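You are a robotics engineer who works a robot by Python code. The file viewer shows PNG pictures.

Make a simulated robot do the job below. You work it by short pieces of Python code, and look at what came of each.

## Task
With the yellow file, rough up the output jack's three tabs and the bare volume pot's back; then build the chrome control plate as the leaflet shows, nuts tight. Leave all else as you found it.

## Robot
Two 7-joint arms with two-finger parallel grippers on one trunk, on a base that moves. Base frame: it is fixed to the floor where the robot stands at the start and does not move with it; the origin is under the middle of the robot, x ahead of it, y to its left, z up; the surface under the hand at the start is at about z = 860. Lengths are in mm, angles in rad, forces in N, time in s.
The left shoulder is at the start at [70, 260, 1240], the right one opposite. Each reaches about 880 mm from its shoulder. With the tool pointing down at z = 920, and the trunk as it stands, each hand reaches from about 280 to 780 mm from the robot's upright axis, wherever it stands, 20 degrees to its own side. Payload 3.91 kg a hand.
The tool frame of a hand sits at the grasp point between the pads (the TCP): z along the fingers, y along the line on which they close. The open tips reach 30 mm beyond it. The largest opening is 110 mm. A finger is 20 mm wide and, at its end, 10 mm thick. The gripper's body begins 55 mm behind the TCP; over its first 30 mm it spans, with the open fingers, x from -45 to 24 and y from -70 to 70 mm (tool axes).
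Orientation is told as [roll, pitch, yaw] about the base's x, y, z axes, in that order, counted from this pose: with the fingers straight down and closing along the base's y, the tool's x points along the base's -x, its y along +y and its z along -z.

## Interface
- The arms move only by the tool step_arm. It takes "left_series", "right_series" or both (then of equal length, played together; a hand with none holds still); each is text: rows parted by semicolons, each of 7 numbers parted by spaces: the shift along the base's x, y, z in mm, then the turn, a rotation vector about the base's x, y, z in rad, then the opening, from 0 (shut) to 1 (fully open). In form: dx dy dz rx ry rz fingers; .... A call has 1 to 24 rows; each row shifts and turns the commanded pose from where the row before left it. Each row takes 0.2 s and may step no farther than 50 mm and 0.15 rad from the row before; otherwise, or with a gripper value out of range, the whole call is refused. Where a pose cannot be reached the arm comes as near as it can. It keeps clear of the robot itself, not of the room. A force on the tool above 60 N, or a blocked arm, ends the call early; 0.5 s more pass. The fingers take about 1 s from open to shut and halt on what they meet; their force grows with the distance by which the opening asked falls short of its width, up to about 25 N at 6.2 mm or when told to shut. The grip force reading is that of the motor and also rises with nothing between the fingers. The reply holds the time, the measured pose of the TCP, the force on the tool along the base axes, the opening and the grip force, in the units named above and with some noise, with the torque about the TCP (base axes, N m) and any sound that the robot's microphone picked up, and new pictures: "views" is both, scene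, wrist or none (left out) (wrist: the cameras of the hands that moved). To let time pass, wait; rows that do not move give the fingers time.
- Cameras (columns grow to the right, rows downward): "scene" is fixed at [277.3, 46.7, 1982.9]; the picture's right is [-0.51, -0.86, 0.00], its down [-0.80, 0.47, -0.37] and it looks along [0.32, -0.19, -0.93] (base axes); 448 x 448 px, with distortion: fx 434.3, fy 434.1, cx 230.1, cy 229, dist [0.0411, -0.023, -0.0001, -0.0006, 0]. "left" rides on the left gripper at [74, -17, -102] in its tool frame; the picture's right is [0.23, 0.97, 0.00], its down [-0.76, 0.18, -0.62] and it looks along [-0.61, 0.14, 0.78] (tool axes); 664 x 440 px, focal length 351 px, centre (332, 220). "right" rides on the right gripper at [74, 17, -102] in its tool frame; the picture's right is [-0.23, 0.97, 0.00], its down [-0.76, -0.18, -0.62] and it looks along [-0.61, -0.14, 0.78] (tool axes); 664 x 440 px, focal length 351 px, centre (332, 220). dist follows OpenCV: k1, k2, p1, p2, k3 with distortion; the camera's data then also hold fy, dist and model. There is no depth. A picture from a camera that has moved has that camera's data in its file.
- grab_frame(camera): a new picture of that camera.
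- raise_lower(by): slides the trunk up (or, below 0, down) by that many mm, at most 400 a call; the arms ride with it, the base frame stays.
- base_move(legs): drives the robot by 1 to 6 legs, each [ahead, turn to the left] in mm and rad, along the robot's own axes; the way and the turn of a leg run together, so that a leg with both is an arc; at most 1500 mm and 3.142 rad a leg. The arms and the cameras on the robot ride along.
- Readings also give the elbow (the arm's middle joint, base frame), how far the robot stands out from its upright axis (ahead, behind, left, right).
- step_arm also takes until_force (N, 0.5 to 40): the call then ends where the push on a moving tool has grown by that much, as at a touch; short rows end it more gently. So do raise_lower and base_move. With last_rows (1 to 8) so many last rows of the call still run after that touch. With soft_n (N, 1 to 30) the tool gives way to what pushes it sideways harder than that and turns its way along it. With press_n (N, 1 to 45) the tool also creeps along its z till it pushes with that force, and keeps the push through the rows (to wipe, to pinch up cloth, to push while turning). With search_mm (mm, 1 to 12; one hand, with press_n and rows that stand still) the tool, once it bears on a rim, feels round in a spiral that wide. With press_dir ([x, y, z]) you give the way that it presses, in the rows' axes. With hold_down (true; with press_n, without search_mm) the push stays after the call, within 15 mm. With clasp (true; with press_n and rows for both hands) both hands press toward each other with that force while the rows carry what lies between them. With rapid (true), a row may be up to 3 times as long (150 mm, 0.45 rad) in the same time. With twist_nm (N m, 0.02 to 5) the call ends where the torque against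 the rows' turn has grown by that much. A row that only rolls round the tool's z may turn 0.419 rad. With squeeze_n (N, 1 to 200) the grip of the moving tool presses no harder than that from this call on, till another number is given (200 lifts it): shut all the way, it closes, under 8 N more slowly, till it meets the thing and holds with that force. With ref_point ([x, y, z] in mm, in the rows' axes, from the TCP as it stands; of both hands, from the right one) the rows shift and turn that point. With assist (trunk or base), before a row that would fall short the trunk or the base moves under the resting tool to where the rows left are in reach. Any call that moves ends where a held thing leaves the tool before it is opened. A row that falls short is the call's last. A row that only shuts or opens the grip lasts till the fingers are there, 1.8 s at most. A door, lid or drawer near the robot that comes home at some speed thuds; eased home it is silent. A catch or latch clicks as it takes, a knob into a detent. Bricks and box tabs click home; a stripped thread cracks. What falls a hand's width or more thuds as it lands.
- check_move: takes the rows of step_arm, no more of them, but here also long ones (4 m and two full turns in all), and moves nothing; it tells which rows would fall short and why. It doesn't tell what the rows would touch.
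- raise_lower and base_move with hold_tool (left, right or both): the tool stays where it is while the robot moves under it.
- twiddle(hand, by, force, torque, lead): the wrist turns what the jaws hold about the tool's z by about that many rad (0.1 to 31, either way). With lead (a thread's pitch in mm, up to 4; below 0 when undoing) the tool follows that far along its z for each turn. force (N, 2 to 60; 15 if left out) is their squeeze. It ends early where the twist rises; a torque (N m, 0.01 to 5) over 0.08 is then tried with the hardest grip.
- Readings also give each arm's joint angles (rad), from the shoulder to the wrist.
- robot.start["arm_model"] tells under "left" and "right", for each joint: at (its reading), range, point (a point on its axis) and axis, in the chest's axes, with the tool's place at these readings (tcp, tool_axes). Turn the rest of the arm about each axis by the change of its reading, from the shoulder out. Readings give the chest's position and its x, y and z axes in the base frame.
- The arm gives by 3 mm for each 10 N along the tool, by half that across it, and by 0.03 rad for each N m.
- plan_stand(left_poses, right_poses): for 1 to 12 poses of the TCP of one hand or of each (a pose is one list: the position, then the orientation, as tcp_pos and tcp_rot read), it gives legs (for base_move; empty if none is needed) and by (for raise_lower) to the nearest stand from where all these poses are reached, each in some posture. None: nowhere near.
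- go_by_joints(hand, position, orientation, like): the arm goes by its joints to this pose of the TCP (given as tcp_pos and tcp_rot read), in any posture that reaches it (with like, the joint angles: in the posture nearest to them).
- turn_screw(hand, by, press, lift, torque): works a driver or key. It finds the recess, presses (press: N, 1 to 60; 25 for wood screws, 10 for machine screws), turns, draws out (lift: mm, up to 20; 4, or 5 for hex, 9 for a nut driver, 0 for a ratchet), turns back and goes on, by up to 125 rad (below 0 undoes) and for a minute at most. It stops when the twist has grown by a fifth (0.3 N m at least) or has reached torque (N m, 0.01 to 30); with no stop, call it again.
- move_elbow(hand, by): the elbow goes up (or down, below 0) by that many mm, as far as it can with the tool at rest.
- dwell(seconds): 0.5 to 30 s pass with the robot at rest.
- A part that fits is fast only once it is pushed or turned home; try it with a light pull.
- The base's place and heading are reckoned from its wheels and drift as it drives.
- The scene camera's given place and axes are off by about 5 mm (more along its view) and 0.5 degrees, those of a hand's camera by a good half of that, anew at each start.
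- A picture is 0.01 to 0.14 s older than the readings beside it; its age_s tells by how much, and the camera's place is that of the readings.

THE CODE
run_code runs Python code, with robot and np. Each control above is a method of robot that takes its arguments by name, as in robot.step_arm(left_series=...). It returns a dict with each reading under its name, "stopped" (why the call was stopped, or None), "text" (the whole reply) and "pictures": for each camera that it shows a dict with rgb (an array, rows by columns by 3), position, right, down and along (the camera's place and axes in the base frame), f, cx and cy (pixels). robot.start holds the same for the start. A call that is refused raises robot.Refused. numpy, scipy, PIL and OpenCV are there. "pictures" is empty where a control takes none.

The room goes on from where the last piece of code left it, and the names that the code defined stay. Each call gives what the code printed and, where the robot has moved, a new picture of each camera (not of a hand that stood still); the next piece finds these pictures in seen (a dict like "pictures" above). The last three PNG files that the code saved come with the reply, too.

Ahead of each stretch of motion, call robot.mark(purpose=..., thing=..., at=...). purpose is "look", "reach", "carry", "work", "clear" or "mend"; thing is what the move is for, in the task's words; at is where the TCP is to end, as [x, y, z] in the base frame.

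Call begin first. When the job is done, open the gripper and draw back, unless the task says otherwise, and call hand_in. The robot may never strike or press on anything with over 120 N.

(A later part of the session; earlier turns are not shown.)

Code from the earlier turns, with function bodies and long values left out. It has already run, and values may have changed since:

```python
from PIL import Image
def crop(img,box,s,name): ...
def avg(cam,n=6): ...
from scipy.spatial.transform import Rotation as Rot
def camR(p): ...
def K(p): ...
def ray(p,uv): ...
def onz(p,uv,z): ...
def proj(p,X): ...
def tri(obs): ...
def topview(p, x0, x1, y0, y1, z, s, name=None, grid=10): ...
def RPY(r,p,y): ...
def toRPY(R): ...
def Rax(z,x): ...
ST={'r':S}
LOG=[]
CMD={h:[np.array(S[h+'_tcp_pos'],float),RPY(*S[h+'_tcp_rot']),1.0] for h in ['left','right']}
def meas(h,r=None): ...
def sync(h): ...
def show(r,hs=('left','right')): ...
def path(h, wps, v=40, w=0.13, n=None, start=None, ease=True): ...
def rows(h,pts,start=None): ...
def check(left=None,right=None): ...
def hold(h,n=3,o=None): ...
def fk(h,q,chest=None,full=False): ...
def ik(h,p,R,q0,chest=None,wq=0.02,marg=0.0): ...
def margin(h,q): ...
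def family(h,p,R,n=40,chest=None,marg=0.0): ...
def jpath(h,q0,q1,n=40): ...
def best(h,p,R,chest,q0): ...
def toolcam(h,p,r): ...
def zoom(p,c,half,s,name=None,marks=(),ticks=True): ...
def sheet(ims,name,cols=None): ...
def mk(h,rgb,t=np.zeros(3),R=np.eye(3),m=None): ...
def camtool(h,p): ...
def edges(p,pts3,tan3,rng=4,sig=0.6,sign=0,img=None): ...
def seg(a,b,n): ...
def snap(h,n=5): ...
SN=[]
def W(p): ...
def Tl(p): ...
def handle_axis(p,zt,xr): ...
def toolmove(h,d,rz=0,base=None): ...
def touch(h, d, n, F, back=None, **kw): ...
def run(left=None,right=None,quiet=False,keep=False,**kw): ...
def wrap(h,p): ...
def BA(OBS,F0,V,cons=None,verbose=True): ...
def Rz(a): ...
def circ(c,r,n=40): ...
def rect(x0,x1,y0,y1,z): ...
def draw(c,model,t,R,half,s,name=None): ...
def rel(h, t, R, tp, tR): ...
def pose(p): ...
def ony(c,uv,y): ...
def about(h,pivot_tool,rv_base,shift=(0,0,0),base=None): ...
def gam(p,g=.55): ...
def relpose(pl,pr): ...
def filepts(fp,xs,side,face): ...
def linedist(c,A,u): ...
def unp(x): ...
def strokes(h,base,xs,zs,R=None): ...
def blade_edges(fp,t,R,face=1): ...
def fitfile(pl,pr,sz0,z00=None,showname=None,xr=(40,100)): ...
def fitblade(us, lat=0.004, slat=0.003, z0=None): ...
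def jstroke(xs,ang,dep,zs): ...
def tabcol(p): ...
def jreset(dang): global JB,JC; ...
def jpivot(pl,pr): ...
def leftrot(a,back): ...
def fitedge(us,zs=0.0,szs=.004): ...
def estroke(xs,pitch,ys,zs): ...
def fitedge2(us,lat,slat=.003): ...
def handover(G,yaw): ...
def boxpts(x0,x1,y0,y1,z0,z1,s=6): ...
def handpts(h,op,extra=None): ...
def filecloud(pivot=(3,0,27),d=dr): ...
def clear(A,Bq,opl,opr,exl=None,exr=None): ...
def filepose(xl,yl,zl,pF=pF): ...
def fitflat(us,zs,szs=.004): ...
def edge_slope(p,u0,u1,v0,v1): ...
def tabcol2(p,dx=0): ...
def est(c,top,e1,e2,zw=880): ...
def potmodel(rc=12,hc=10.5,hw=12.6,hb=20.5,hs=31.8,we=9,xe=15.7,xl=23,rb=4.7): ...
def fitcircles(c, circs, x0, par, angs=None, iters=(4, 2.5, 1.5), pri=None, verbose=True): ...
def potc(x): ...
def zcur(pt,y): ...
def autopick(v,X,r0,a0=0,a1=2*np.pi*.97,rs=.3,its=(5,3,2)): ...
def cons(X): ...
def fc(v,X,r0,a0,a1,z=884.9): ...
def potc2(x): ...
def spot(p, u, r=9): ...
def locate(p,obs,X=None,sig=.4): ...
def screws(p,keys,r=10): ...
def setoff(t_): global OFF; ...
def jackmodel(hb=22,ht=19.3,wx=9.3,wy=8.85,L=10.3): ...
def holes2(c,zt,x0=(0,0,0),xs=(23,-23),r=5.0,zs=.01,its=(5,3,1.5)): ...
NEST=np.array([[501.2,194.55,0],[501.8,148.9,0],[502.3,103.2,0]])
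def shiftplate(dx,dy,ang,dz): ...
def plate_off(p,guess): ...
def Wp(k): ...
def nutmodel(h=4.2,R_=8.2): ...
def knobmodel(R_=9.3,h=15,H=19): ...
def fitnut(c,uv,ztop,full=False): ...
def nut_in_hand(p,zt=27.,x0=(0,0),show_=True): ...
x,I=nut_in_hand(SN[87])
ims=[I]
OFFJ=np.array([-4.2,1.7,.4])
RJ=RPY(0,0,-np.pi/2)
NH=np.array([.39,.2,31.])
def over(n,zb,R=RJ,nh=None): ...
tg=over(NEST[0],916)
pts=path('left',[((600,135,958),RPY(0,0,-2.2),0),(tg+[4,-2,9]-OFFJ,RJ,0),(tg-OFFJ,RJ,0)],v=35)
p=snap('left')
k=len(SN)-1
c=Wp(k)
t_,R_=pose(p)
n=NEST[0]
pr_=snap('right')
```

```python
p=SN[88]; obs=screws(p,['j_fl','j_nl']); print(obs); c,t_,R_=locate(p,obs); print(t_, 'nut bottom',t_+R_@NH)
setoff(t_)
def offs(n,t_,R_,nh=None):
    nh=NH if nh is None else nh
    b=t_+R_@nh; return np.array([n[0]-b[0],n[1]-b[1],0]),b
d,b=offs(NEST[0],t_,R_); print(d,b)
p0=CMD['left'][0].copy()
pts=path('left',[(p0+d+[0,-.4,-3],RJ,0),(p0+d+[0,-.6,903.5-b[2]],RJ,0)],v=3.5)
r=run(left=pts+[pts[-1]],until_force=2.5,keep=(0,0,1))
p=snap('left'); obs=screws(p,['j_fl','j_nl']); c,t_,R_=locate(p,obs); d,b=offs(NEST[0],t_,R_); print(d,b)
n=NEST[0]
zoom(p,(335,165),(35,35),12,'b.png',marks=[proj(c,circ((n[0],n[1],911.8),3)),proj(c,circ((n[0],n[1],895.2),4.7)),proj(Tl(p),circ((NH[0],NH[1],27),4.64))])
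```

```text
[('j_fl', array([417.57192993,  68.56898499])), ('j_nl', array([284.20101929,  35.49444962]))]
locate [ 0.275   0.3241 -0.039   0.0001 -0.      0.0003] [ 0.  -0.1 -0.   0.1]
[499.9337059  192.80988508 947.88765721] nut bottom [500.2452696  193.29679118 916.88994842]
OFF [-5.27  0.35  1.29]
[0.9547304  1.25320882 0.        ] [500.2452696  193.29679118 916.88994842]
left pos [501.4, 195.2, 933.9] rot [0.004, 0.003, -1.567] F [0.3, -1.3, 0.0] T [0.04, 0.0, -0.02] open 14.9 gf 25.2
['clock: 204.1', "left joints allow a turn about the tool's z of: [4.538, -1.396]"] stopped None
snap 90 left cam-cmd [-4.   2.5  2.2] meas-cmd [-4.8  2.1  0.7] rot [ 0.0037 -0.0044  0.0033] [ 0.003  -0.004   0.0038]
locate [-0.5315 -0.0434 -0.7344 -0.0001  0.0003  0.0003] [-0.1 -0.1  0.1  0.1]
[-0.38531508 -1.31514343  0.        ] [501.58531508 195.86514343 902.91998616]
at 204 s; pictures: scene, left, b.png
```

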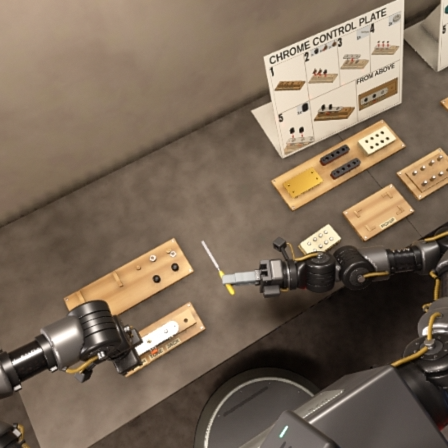

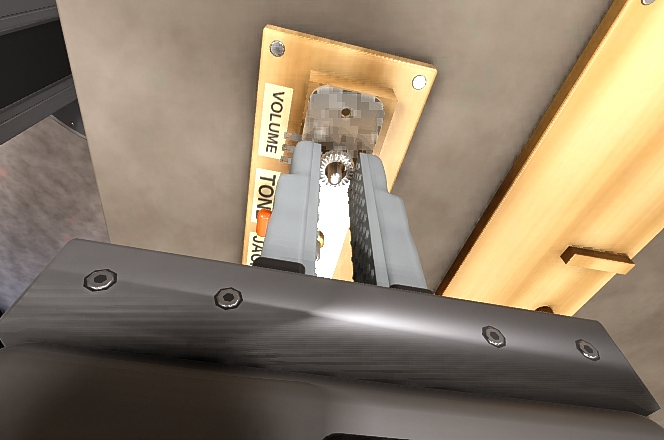

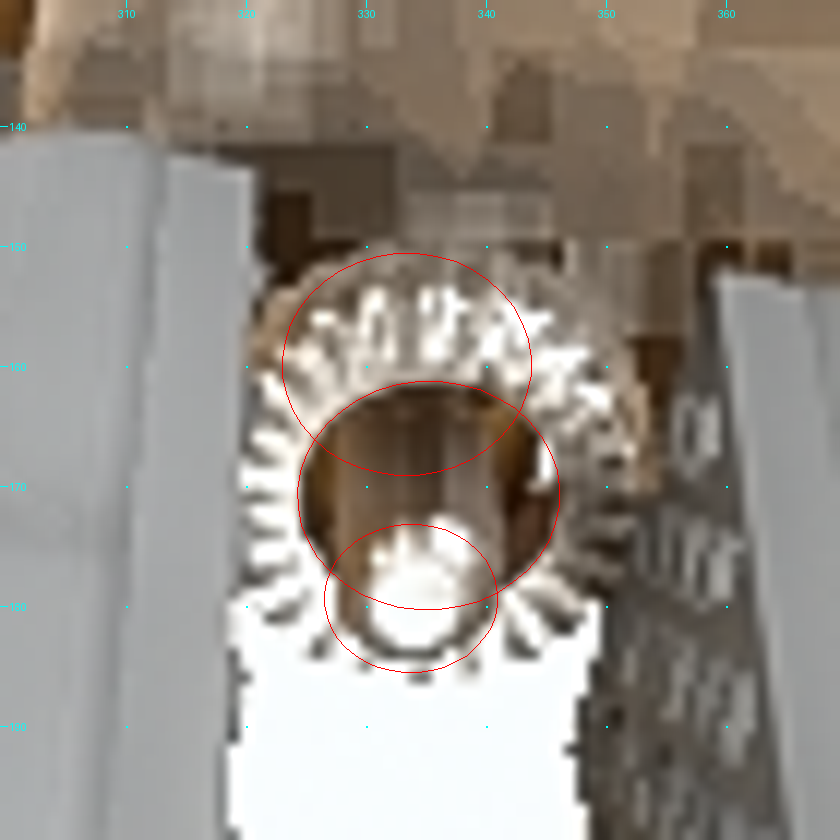

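```python
p0=CMD['left'][0].copy(); dd=np.array([-.3,-1.4,0])
pts=[(p0+dd*min(1,(i+1)/2)+[0,0,-.5*i],RJ,0) for i in range(14)]
r=run(left=pts,until_force=3,keep=(0,0,1))
def look(n,keys=('j_fl','j_nl'),name='b.png',zs=911.8):
    p=snap('left'); obs=screws(p,keys); c,t_,R_=locate(p,obs); d,b=offs(n,t_,R_); print('to go',d.round(2),'nut bottom',b.round(2))
    I=zoom(p,(335,165),(35,35),12,marks=[proj(c,circ((n[0],n[1],zs),3)),proj(Tl(p),circ((NH[0],NH[1],27),4.64))])
    I2=zoom(snap('right'),(470,130),(35,35),12)
    sheet([I,I2],name); return d,b,t_,R_
d,b,t_,R_=look(NEST[0])
```

```text
left pos [500.5, 194.7, 930.0] rot [0.004, 0.003, -1.567] F [-0.9, 0.6, 0.8] T [0.04, 0.02, 0.05] open 14.9 gf 24.9
['clock: 206.7', "left joints allow a turn about the tool's z of: [4.538, -1.396]", "stopped in row 10 (left hand): the force on the tool changed by as much as was asked; the commanded pose now lies on the row's line, as far along as the tool got"] stopped stopped in row 10 (left hand): the force on the tool changed by as much as was asked; the commanded pose now lies on the row's line, as far along as the tool got
snap 91 left cam-cmd [-4.5  2.1  1.1] meas-cmd [-5.4  3.   0. ] rot [ 0.0035 -0.0033  0.0029] [ 0.003  -0.004   0.0038]
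locate [ 0.4046 -0.0493 -0.3793 -0.0001 -0.      0.0002] [-0.  -0.1  0.1  0.1]
to go [-0.44 -0.14  0.  ] nut bottom [501.64 194.69 899.17]
snap 92 right cam-cmd [-3.4 -1.6 -0.9] meas-cmd [-1.8 -0.7  0. ] rot [0.0014 0.0048 0.0031] [-0.0008  0.0026  0.0024]
at 207 s; pictures: scene, left, b.png
```

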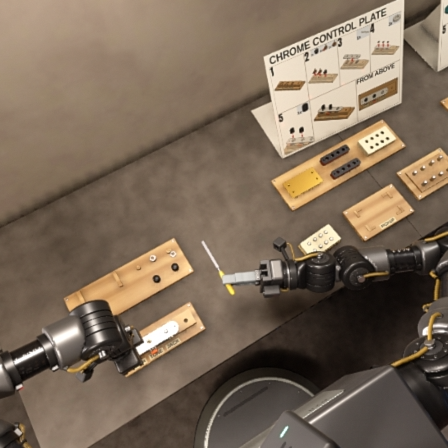

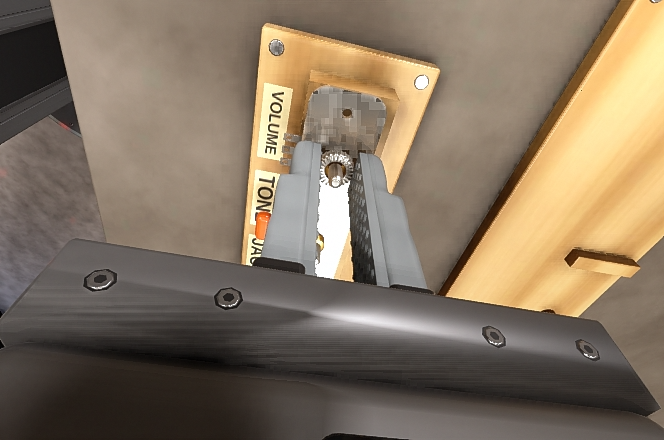

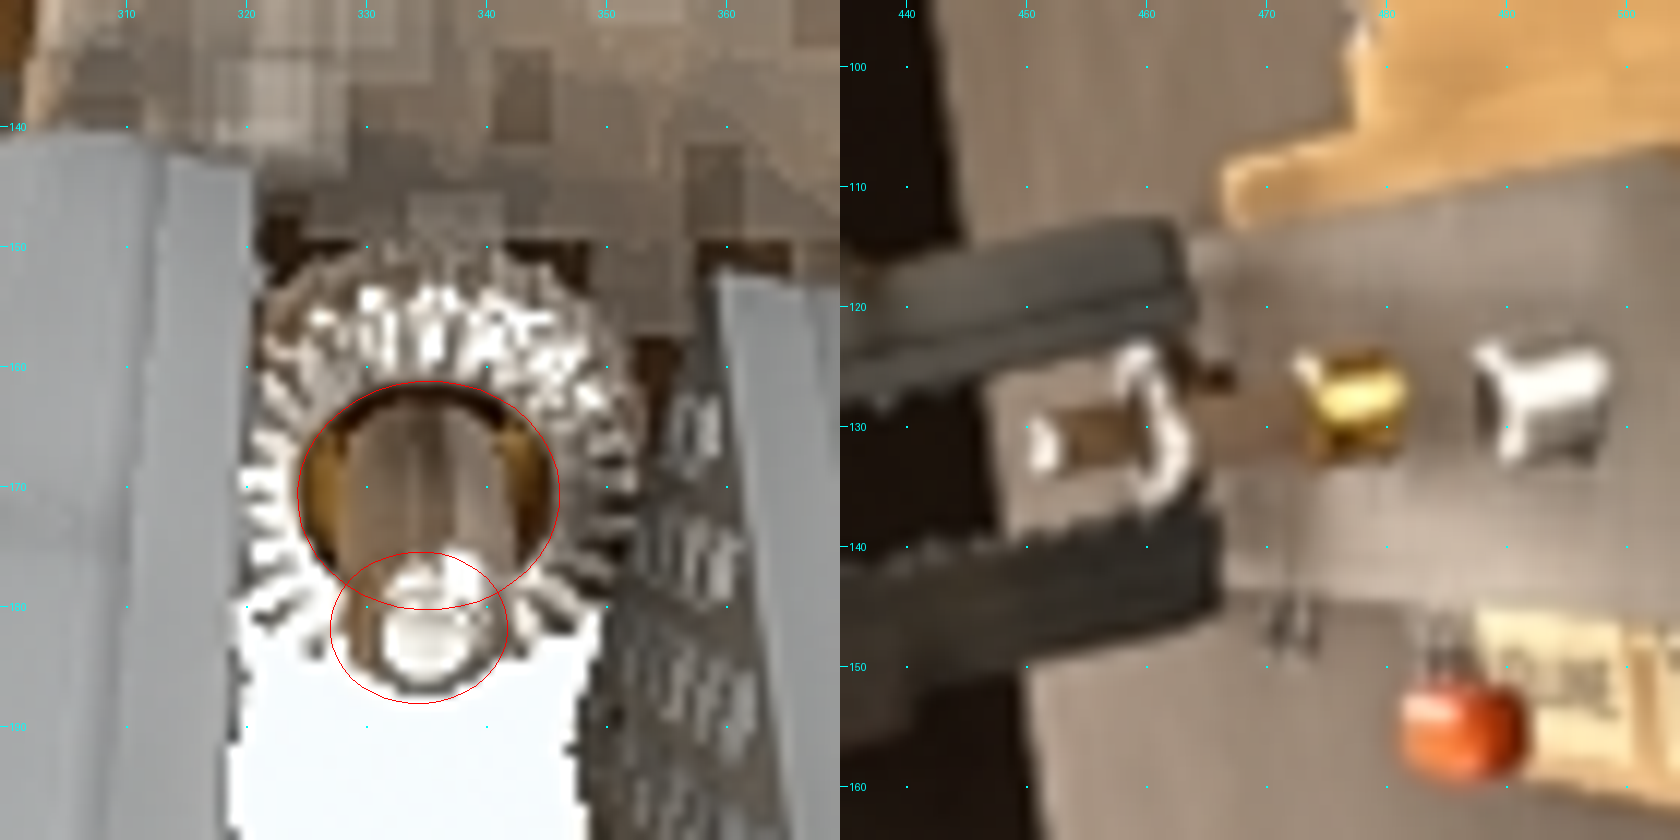

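```python
robot.mark(purpose='work',thing='first nut',at=over(NEST[0],895.2).tolist())
def roll(a,n,**kw):
    w=np.ones(n); w[0]=w[-1]=.5; w=w/w.sum()*a
    ax=CMD['left'][1][:,2]
    ser='; '.join('0 0 0 %.5f %.5f %.5f 0'%tuple(ax*x) for x in w)
    r=robot.step_arm(left_series=ser,**kw); ST['r']=r; LOG.append(r); show(r,('left',))
    pm,Rm=meas('left'); 
    if r['stopped']: CMD['left'][1]=RPY(0,0,toRPY(Rm)[2])
    else: CMD['left'][1]=CMD['left'][1]@Rz(a)
    CMD['left'][0][2]=pm[2]; return r
z0=ST['r']['left_tcp_pos'][2]
r=roll(4.2,15,press_n=3,twist_nm=.12)
print(r['text'])
p=snap('left'); 
sheet([zoom(p,(335,165),(35,35),12),zoom(snap('right'),(470,130),(35,35),12)],'b.png')
```

```text
left pos [500.4, 194.7, 929.5] rot [0.003, 0.0, 0.514] F [0.6, 0.8, 0.6] T [-0.01, 0.03, 0.0] open 14.9 gf 25.2
['clock: 210.1', "left joints allow a turn about the tool's z of: [0.349, -5.585]"] stopped None
clock: 210.1
left_tcp_pos: [500.4, 194.7, 929.5]
left_tcp_rot: [0.003, 0.0, 0.514]
left_force: [0.6, 0.8, 0.6]
left_ft_torque: [-0.01, 0.03, 0.0]
left_opening: 14.9
left_gripper_force: 25.2
left_joint angles: [1.742, 0.473, -2.032, 2.157, -1.171, -0.077, -2.566]
left_elbow: [500.0, 409.1, 1291.0]
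right_tcp_pos: [498.2, -90.8, 1020.0]
right_tcp_rot: [-1.569, -0.002, 2.707]
right_force: [-0.8, 0.3, 0.3]
right_ft_torque: [-0.03, -0.03, 0.02]
right_opening: 9.0
right_gripper_force: 25.4
right_joint angles: [0.578, 0.935, -1.227, 2.281, 0.086, -0.073, -0.733]
right_elbow: [295.4, -548.4, 1043.0]
left joints allow a turn about the tool's z of: [0.349, -5.585]
trunk travel left (down, up): [-754.0, 186.0]
robot x, y, heading: [79.3, 0.9, -0.006]
stands out: [480.0, 284.0, 482.0, 621.0]
chest position: [79.9, -0.5, 1245.2]
chest axes: [[1.0, -0.0009, 0.0], [0.0009, 1.0, 0.0001], [0.0, -0.0001, 1.0]]
snap 93 left cam-cmd [-3.2  3.4  0.4] meas-cmd [-5.5  3.   0. ] rot [0.0035 0.0015 0.0009] [0.0026 0.0015 0.0016]
snap 94 right cam-cmd [-3.4 -1.6 -0.9] meas-cmd [-1.8 -0.8  0. ] rot [0.0014 0.0048 0.0029] [-0.0008  0.0026  0.0024]
at 210 s; pictures: scene, left, b.png
```

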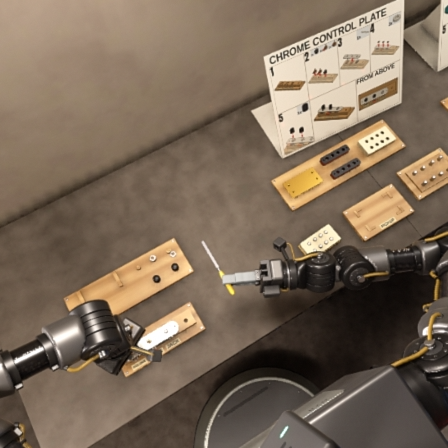

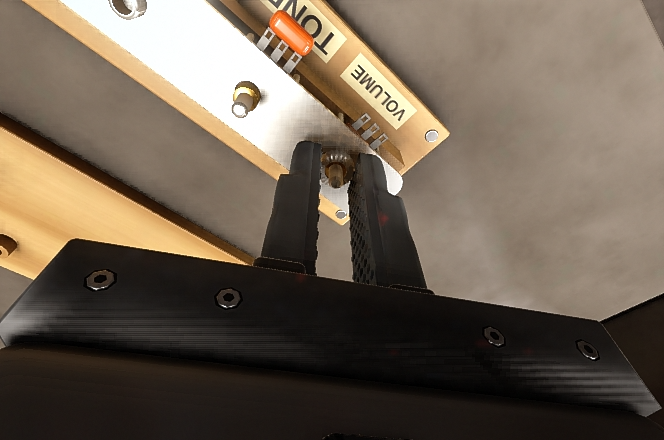

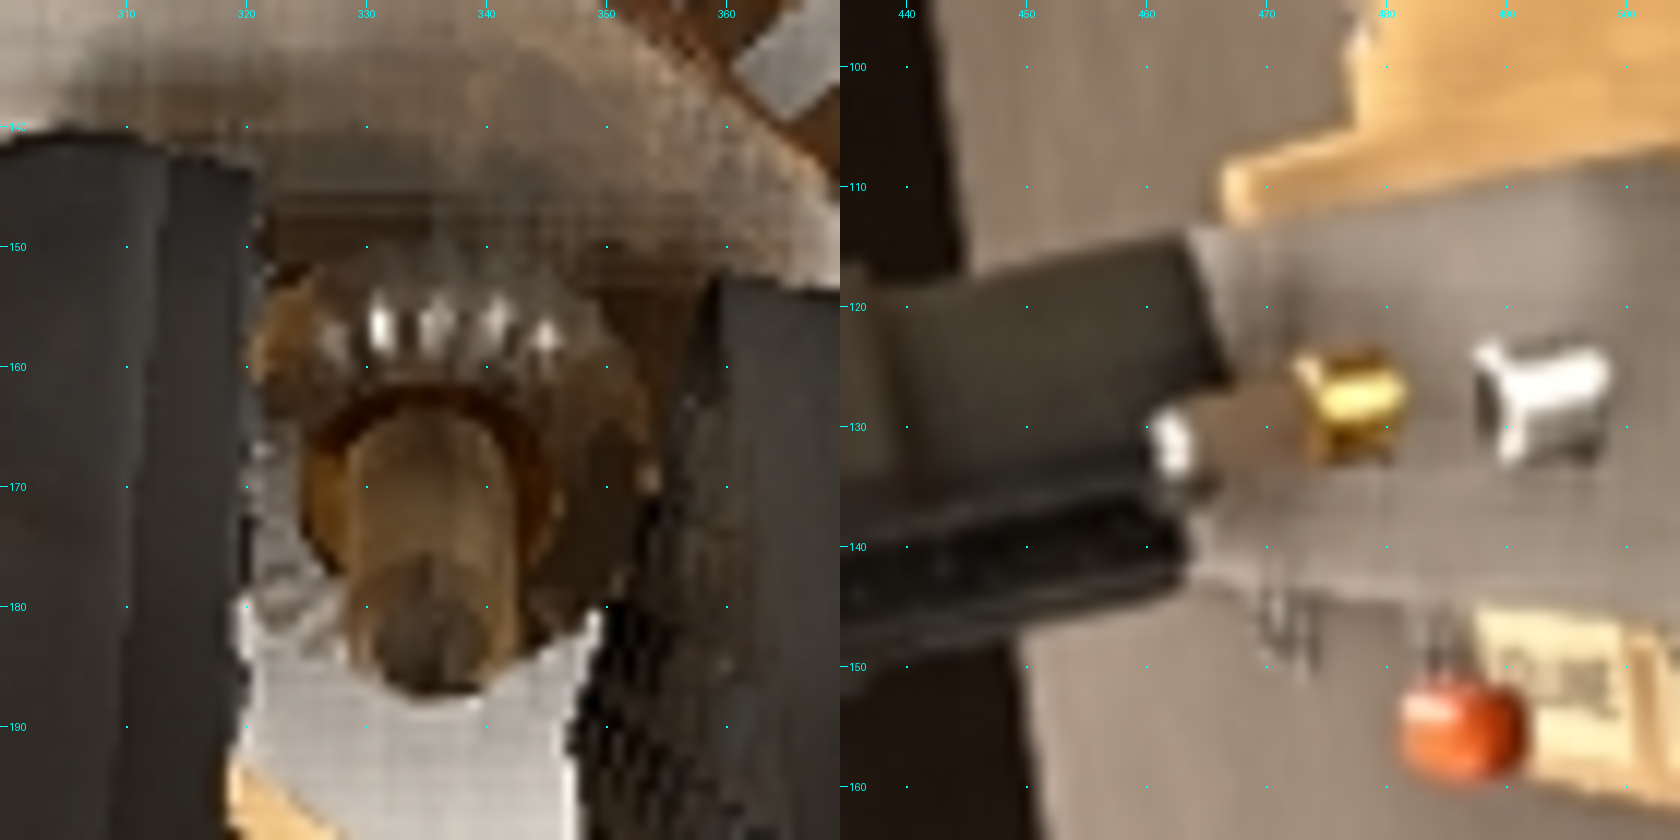

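```python
def tw(by,**kw):
    r=robot.twiddle(hand='left',by=by,**kw); ST['r']=r; LOG.append(r); show(r,('left',))
    pm,Rm=meas('left'); CMD['left'][1]=RPY(0,0,toRPY(Rm)[2]); CMD['left'][0][2]=pm[2]; CMD['left'][2]=r['left_opening']/110
    print(r['left_joint angles']); return r
r=tw(15,lead=.75,force=15,torque=.25)
p=snap('left'); 
sheet([zoom(gam(p,.7),(335,165),(35,35),12),zoom(snap('right'),(470,130),(35,35),12)],'b.png')
```

```text
left pos [500.9, 193.9, 927.3] rot [0.018, 0.001, 1.215] F [0.3, 0.4, -0.6] T [-0.02, -0.01, -0.05] open 24.2 gf 0.0
['clock: 262.1', 'fingers rolled: 14.992', 'strokes: 6'] stopped None
[1.513, 0.527, -1.71, 2.122, -1.459, -0.113, -1.904]
snap 95 left cam-cmd [-2.8  3.7  0.2] meas-cmd [-5.   2.2  0. ] rot [0.0049 0.0171 0.002 ] [ 0.0053  0.0172 -0.    ]
snap 96 right cam-cmd [-3.3 -1.6 -0.9] meas-cmd [-1.7 -0.7  0. ] rot [0.0015 0.0049 0.0031] [-0.0008  0.0026  0.0024]
at 262 s; pictures: scene, left, b.png
```

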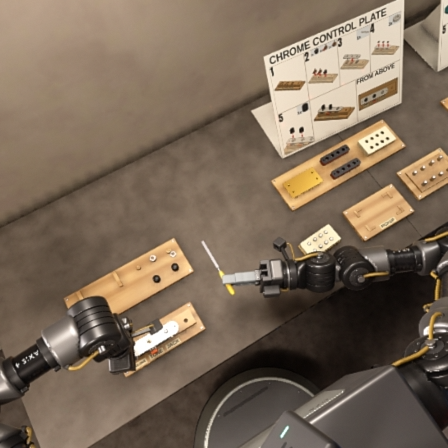

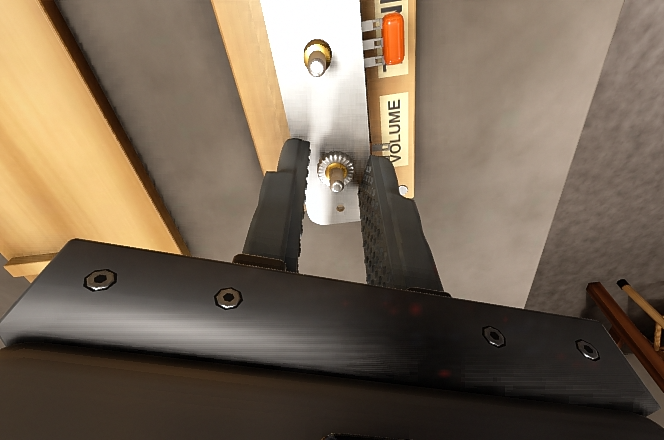

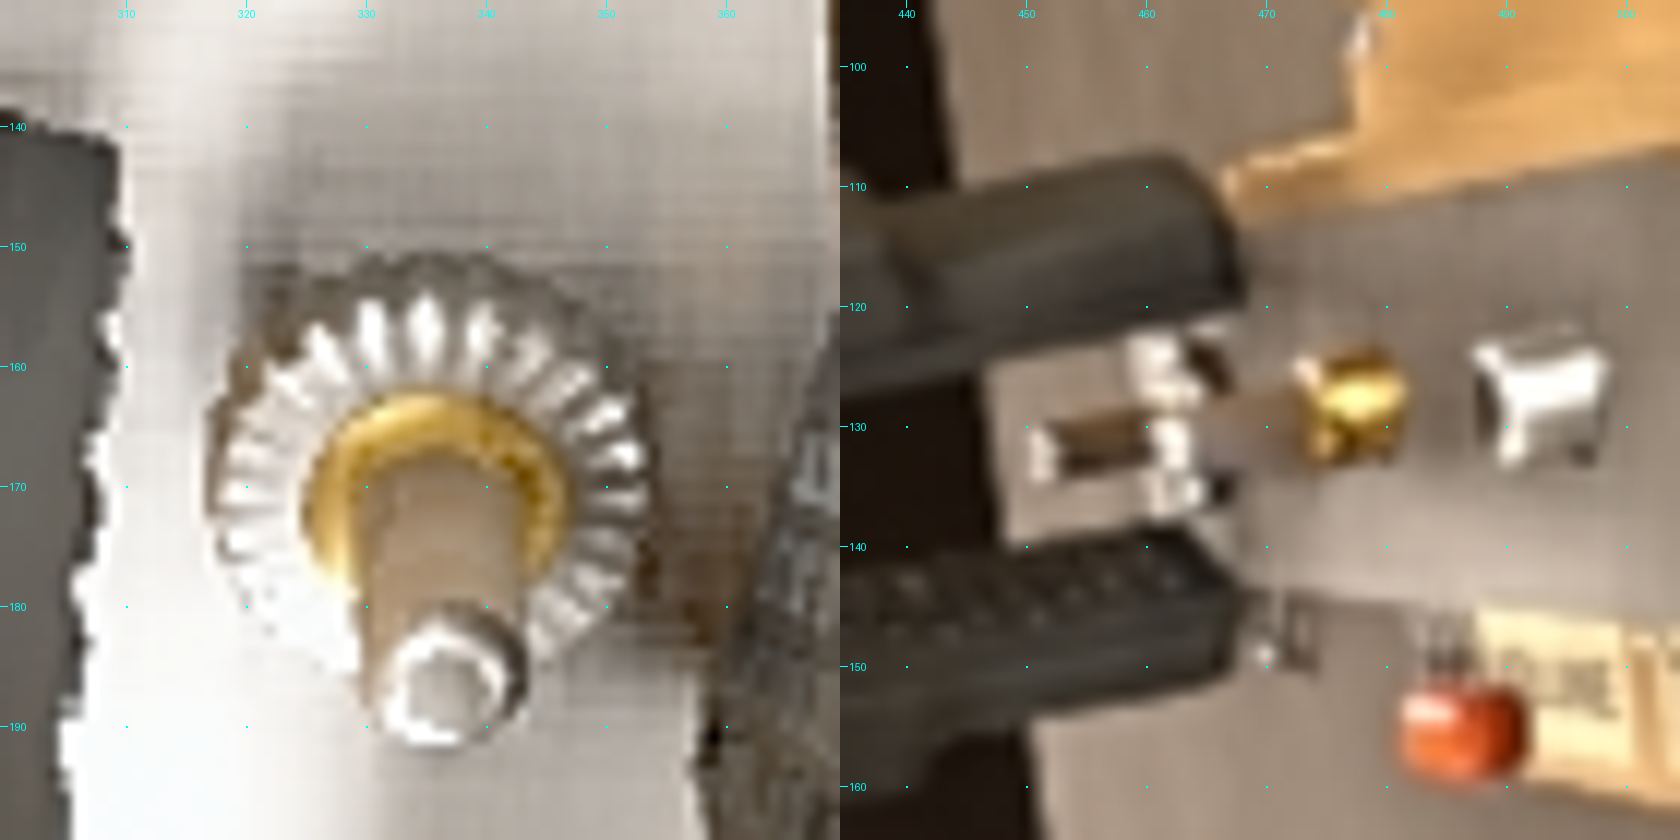

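```python
def upright(ref=(0,0,-29),extra=(0,0,0)):
    pm,Rm=meas('left'); Rv=RPY(0,0,toRPY(Rm)[2]); rv=Rot.from_matrix(Rv@Rm.T).as_rotvec()-np.array([.002,-.001,0])*-1*0
    d=np.array(ref)-Rot.from_rotvec(rv).apply(ref)+np.array(extra); o=ST['r']['left_opening']/110
    r=robot.step_arm(left_series='%.3f %.3f %.3f %.5f %.5f 0 %.4f; 0 0 0 0 0 0 %.4f'%(*d,rv[0],rv[1],o,o)); ST['r']=r; show(r,('left',)); print(r['left_joint angles'])
upright()
r=tw(20,lead=.75,force=15,torque=.25); print(r['text'])
p=snap('left'); 
sheet([zoom(gam(p,.7),(335,165),(35,35),12),zoom(snap('right'),(470,130),(35,35),12)],'b.png')
```

```text
left pos [499.4, 196.1, 927.6] rot [-0.002, -0.005, 1.215] F [-0.2, 0.3, -0.1] T [0.01, 0.01, 0.01] open 24.2 gf 0.0
['clock: 262.8', "left joints allow a turn about the tool's z of: [1.047, -4.887]"] stopped None
[1.524, 0.529, -1.738, 2.14, -1.436, -0.14, -1.888]
left pos [501.7, 194.3, 927.7] rot [0.002, 0.003, 2.877] F [0.0, -0.5, 0.2] T [0.03, 0.01, 0.0] open 24.7 gf 0.0
['clock: 303.2', 'fingers rolled: 7.191', 'strokes: 5', 'stopped: it turns too hard, or the strokes slip, at about 0.14 N m'] stopped it turns too hard, or the strokes slip, at about 0.14 N m
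[1.487, 0.534, -1.686, 2.133, -1.475, -0.147, -0.241]
clock: 303.2
left_tcp_pos: [501.7, 194.3, 927.7]
left_tcp_rot: [0.002, 0.003, 2.877]
left_force: [0.0, -0.5, 0.2]
left_mean force: [0.06, 0.21, -0.19]
left_ft_torque: [0.03, 0.01, 0.0]
left_opening: 24.7
left_gripper_force: 0.0
left_joint angles: [1.487, 0.534, -1.686, 2.133, -1.475, -0.147, -0.241]
left_elbow: [492.1, 429.1, 1220.9]
right_tcp_pos: [498.3, -90.7, 1020.0]
right_tcp_rot: [-1.569, -0.002, 2.707]
right_force: [-0.7, -0.1, -0.2]
right_mean force: [0.23, -0.08, -0.25]
right_ft_torque: [0.03, 0.0, 0.0]
right_opening: 9.0
right_gripper_force: 25.0
right_joint angles: [0.565, 0.93, -1.232, 2.264, 0.094, -0.056, -0.749]
right_elbow: [292.4, -546.4, 1045.2]
trunk travel left (down, up): [-762.0, 178.0]
robot x, y, heading: [79.3, 0.9, -0.004]
stands out: [522.0, 284.0, 492.0, 620.0]
chest position: [81.0, -0.9, 1252.6]
chest axes: [[1.0, -0.0008, -0.0002], [0.0008, 1.0, 0.0], [0.0002, 0.0, 1.0]]
fingers rolled: 7.191
strokes: 5
stopped: it turns too hard, or the strokes slip, at about 0.14 N m
snap 97 left cam-cmd [-4.5  4.4  0.2] meas-cmd [-4.2  2.6  0. ] rot [-0.0017 -0.0016  0.    ] [-0.0027 -0.0024 -0.    ]
snap 98 right cam-cmd [-3.3 -1.6 -0.9] meas-cmd [-1.7 -0.7  0. ] rot [0.0015 0.0049 0.0031] [-0.0008  0.0026  0.0024]
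at 303 s; pictures: scene, left, b.png
```

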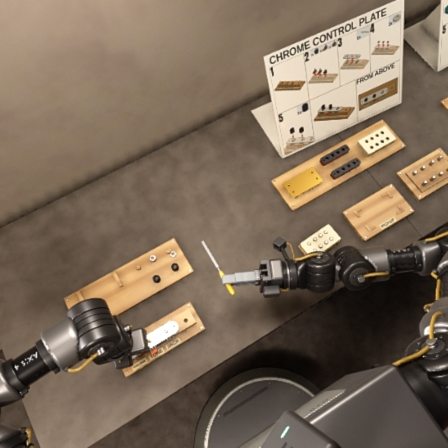

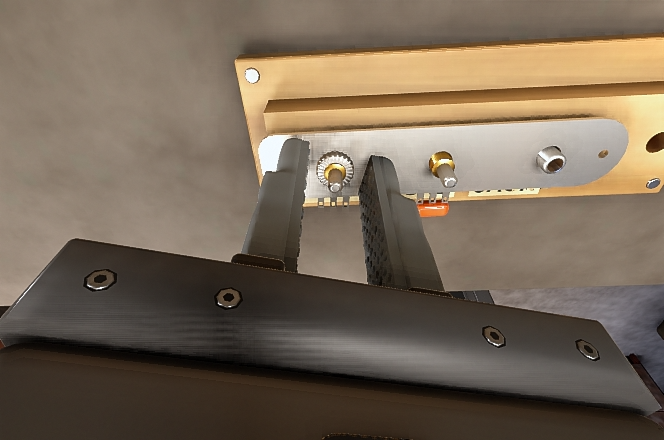

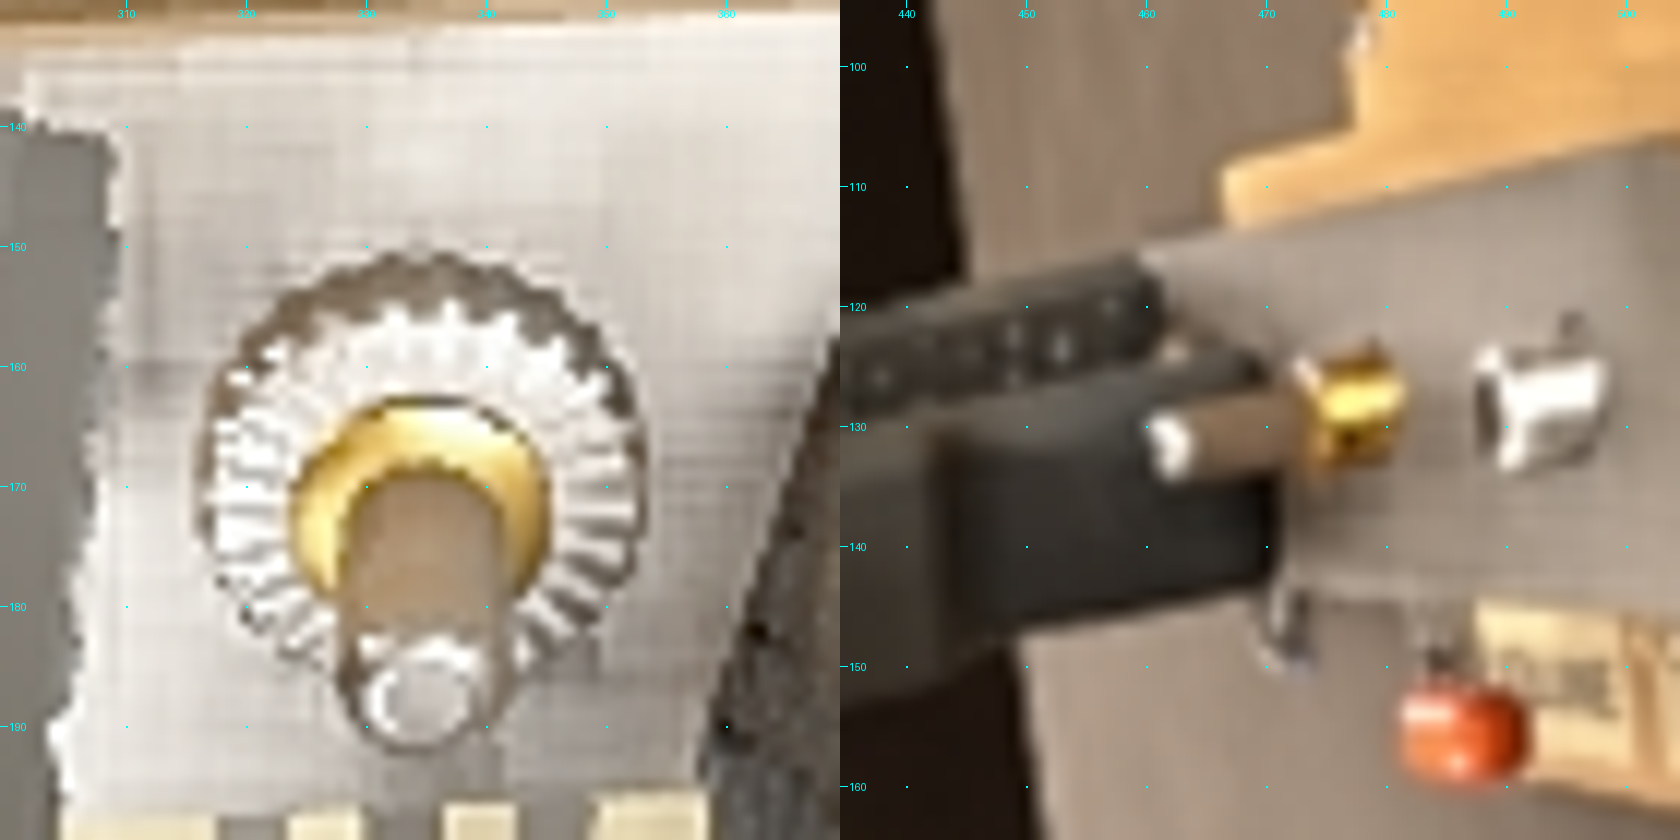

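```python
p=SN[97]; obs=screws(p,['j_fl','j_nr']); print(obs); c,t_,R_=locate(p,obs); print(t_)
n=NEST[0]; m=NEST[1]
I1=zoom(gam(p,1.3),proj(c,(n[0],n[1],901)),(26,26),16,marks=[proj(c,circ((n[0],n[1],911.4),3)),proj(c,circ((n[0],n[1],895.2),7.9)),proj(c,circ((n[0],n[1],899.2),7.9)),proj(c,circ((n[0],n[1],900.8),4.7))])
I2=zoom(gam(p,1.3),proj(c,(m[0],m[1],901)),(26,26),16,marks=[proj(c,circ((m[0],m[1],911.4),3)),proj(c,circ((m[0],m[1],895.2),4.7)),proj(c,circ((m[0],m[1],900.8),4.7))])
I3=zoom(gam(p,1.3),proj(c,(n[0],n[1],901)),(26,26),16); I4=zoom(gam(p,1.3),proj(c,(m[0],m[1],901)),(26,26),16)
sheet([I1,I2,I3,I4],'a.png',2)
zoom(p,(440,140),(220,100),3,'b.png')
```

```text
[('j_fl', array([251.42726135,  75.32351685])), ('j_nr', array([652.69702148, 182.94142151]))]
locate [ 0.3143 -0.8574 -0.3431  0.0001 -0.0001  0.0007] [ 0.   0.   0.  -0.1]
[501.8623802  194.32745855 927.44255886]
at 303 s; pictures: a.png, b.png
```

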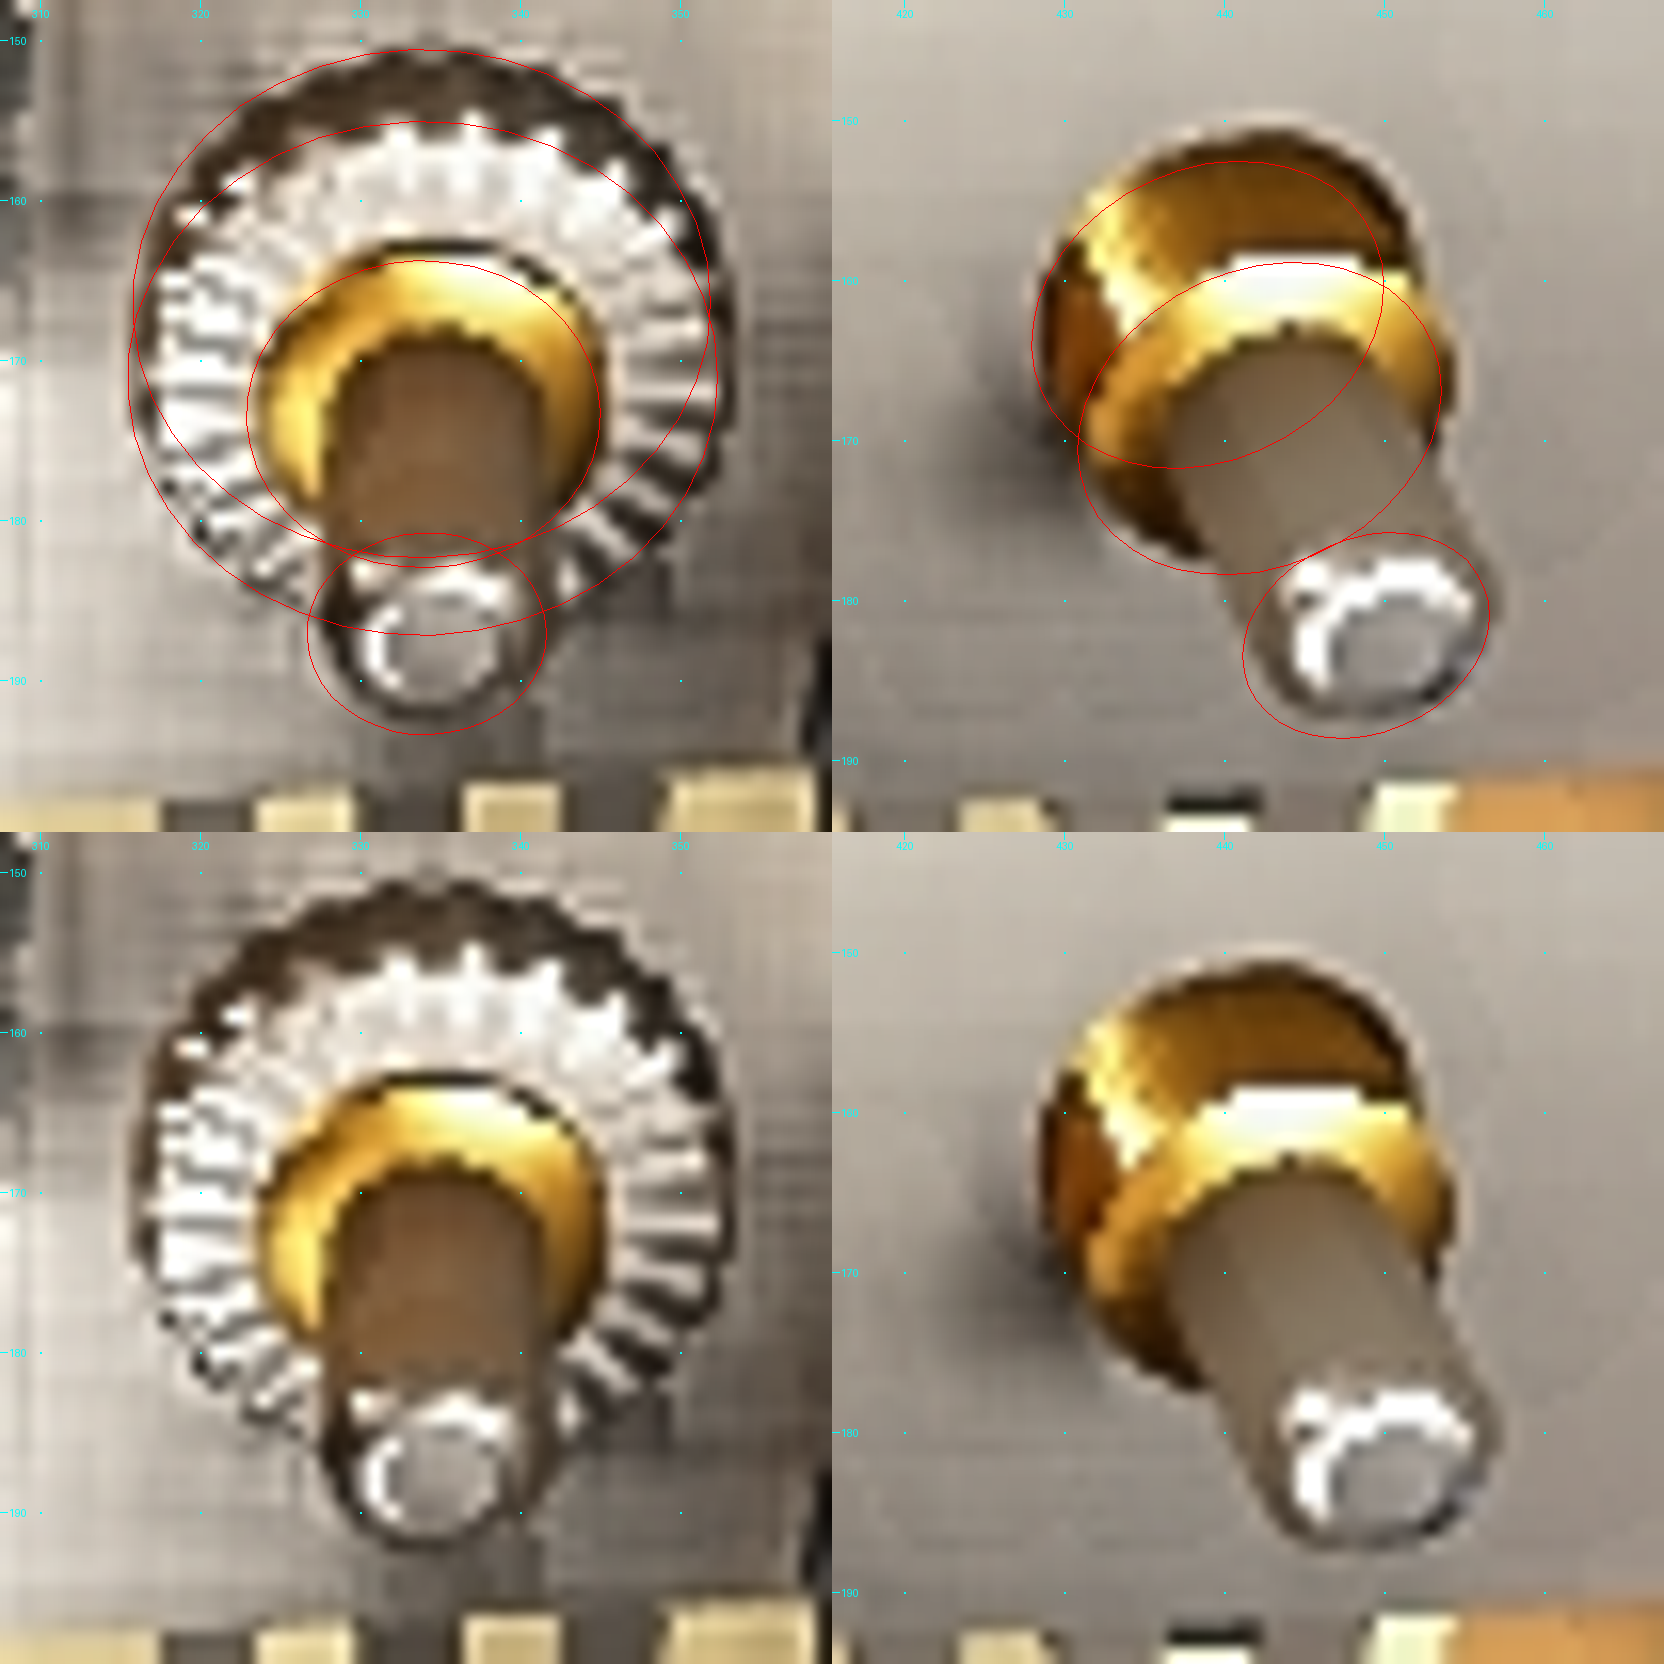

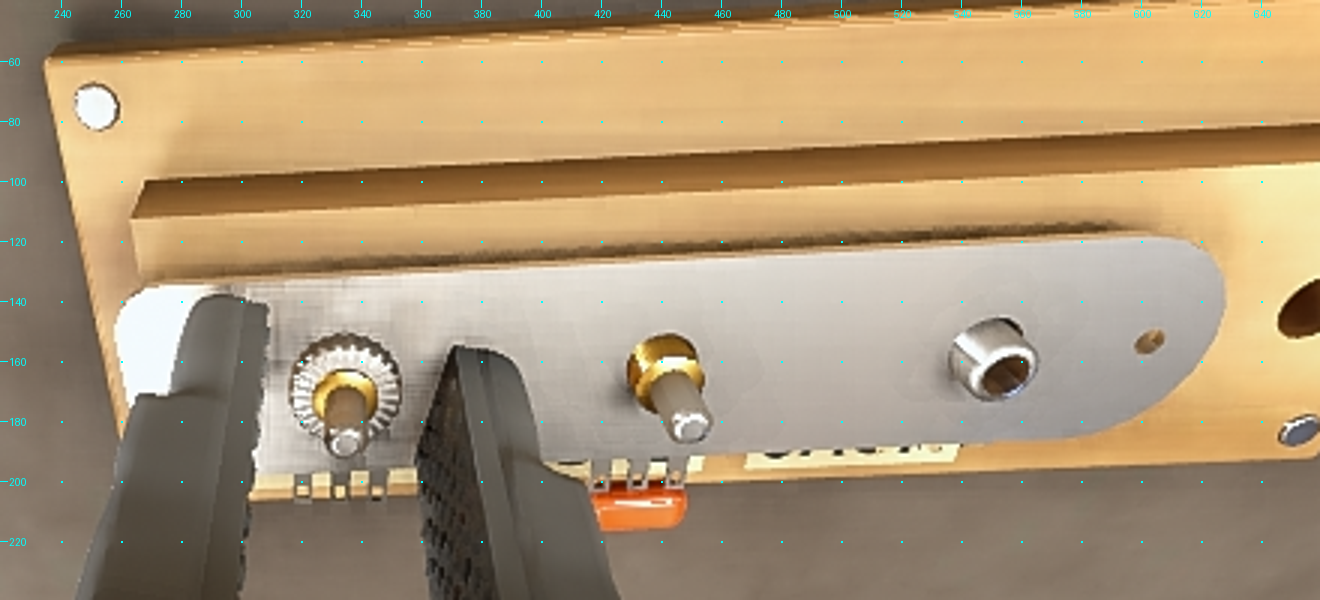

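```python
g=robot.grab_frame(camera='left'); print([k for k in g.keys()])
Rn=CMD['left'][1]; 
def raw(ser,**kw):
    r=robot.step_arm(left_series=ser,**kw); ST['r']=r; LOG.append(r); show(r,('left',)); return r
o=.222
r=raw('; '.join(['-0.1 0 -0.4 0 0 0 %.3f'%o]*3+['0 0 -0.4 0 0 0 %.3f'%o]*4),until_force=2.5)
print(r['left_joint angles'])
```

```text
['stopped', 'text', 'taken', 'pictures']
left pos [500.8, 193.5, 925.9] rot [0.0, 0.003, 2.877] F [0.4, -0.3, 0.8] T [-0.01, 0.02, 0.0] open 24.7 gf 0.1
['clock: 304.9', "left joints allow a turn about the tool's z of: [2.793, -3.142]", "stopped in row 6 (left hand): the force on the tool changed by as much as was asked; the commanded pose now lies on the row's line, as far along as the tool got"] stopped stopped in row 6 (left hand): the force on the tool changed by as much as was asked; the commanded pose now lies on the row's line, as far along as the tool got
[1.567, 0.52, -1.815, 2.136, -1.361, -0.134, -0.234]
at 305 s; pictures: scene
```

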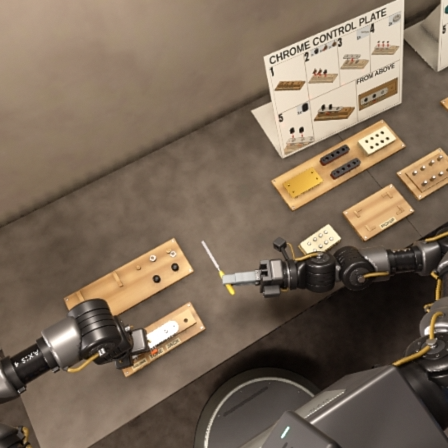

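```python
r=raw('0.2 0.4 0.6 0 0 0 0.222; 0 0 0 0 0 0 0; 0 0 0 0 0 0 0',squeeze_n=200)
pa=snap('left')
r=raw('; '.join(['0 0 0 0 0 -0.06 0']*9+['0 0 0 0 0 0 0']*2),twist_nm=.4)
print(r['text'][-300:])
pb=snap('left')
ims=[]
for p in (pa,pb):
    obs=screws(p,['j_fl']); c,t_,R_=locate(p,obs); n=NEST[0]
    ims.append(topview(c,n[0]-14,n[0]+14,n[1]-14,n[1]+14,899.2,28,grid=0))
sheet(ims,'a.png')
```

```text
left pos [501.7, 194.1, 927.0] rot [0.002, 0.003, 2.877] F [0.2, -0.5, -0.2] T [0.01, -0.03, 0.04] open 14.9 gf 25.1
['clock: 305.9', "left joints allow a turn about the tool's z of: [2.793, -3.142]"] stopped None
snap 99 left cam-cmd [-4.5  4.2 -0.1] meas-cmd [-4.2  2.4 -0.7] rot [-0.0018 -0.0052 -0.0017] [-0.0027 -0.0024 -0.    ]
left pos [501.3, 193.6, 927.1] rot [0.002, 0.006, 2.343] F [0.8, -0.3, -0.6] T [0.0, -0.01, 0.1] open 14.8 gf 24.9
['clock: 308.2', "left joints allow a turn about the tool's z of: [2.269, -3.665]"] stopped None
oints allow a turn about the tool's z of: [2.269, -3.665]
trunk travel left (down, up): [-765.0, 175.0]
robot x, y, heading: [79.3, 0.9, -0.004]
stands out: [510.0, 284.0, 487.0, 619.0]
chest position: [79.6, -0.3, 1257.4]
chest axes: [[1.0, -0.0008, -0.0002], [0.0008, 1.0, 0.0], [0.0002, 0.0, 1.0]]
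snap 100 left cam-cmd [-4.7  2.7  0.3] meas-cmd [-4.6  1.9 -0.6] rot [-0.0041 -0.0025 -0.5348] [-0.0048 -0.0042 -0.534 ]
locate [ 0.6759 -0.3009 -0.2552 -0.0001 -0.0001 -0.0001] [ 0. -0.]
locate [ 0.7192 -0.0472 -0.1697 -0.     -0.0001 -0.0001] [-0. -0.]
at 308 s; pictures: scene, left, a.png
```

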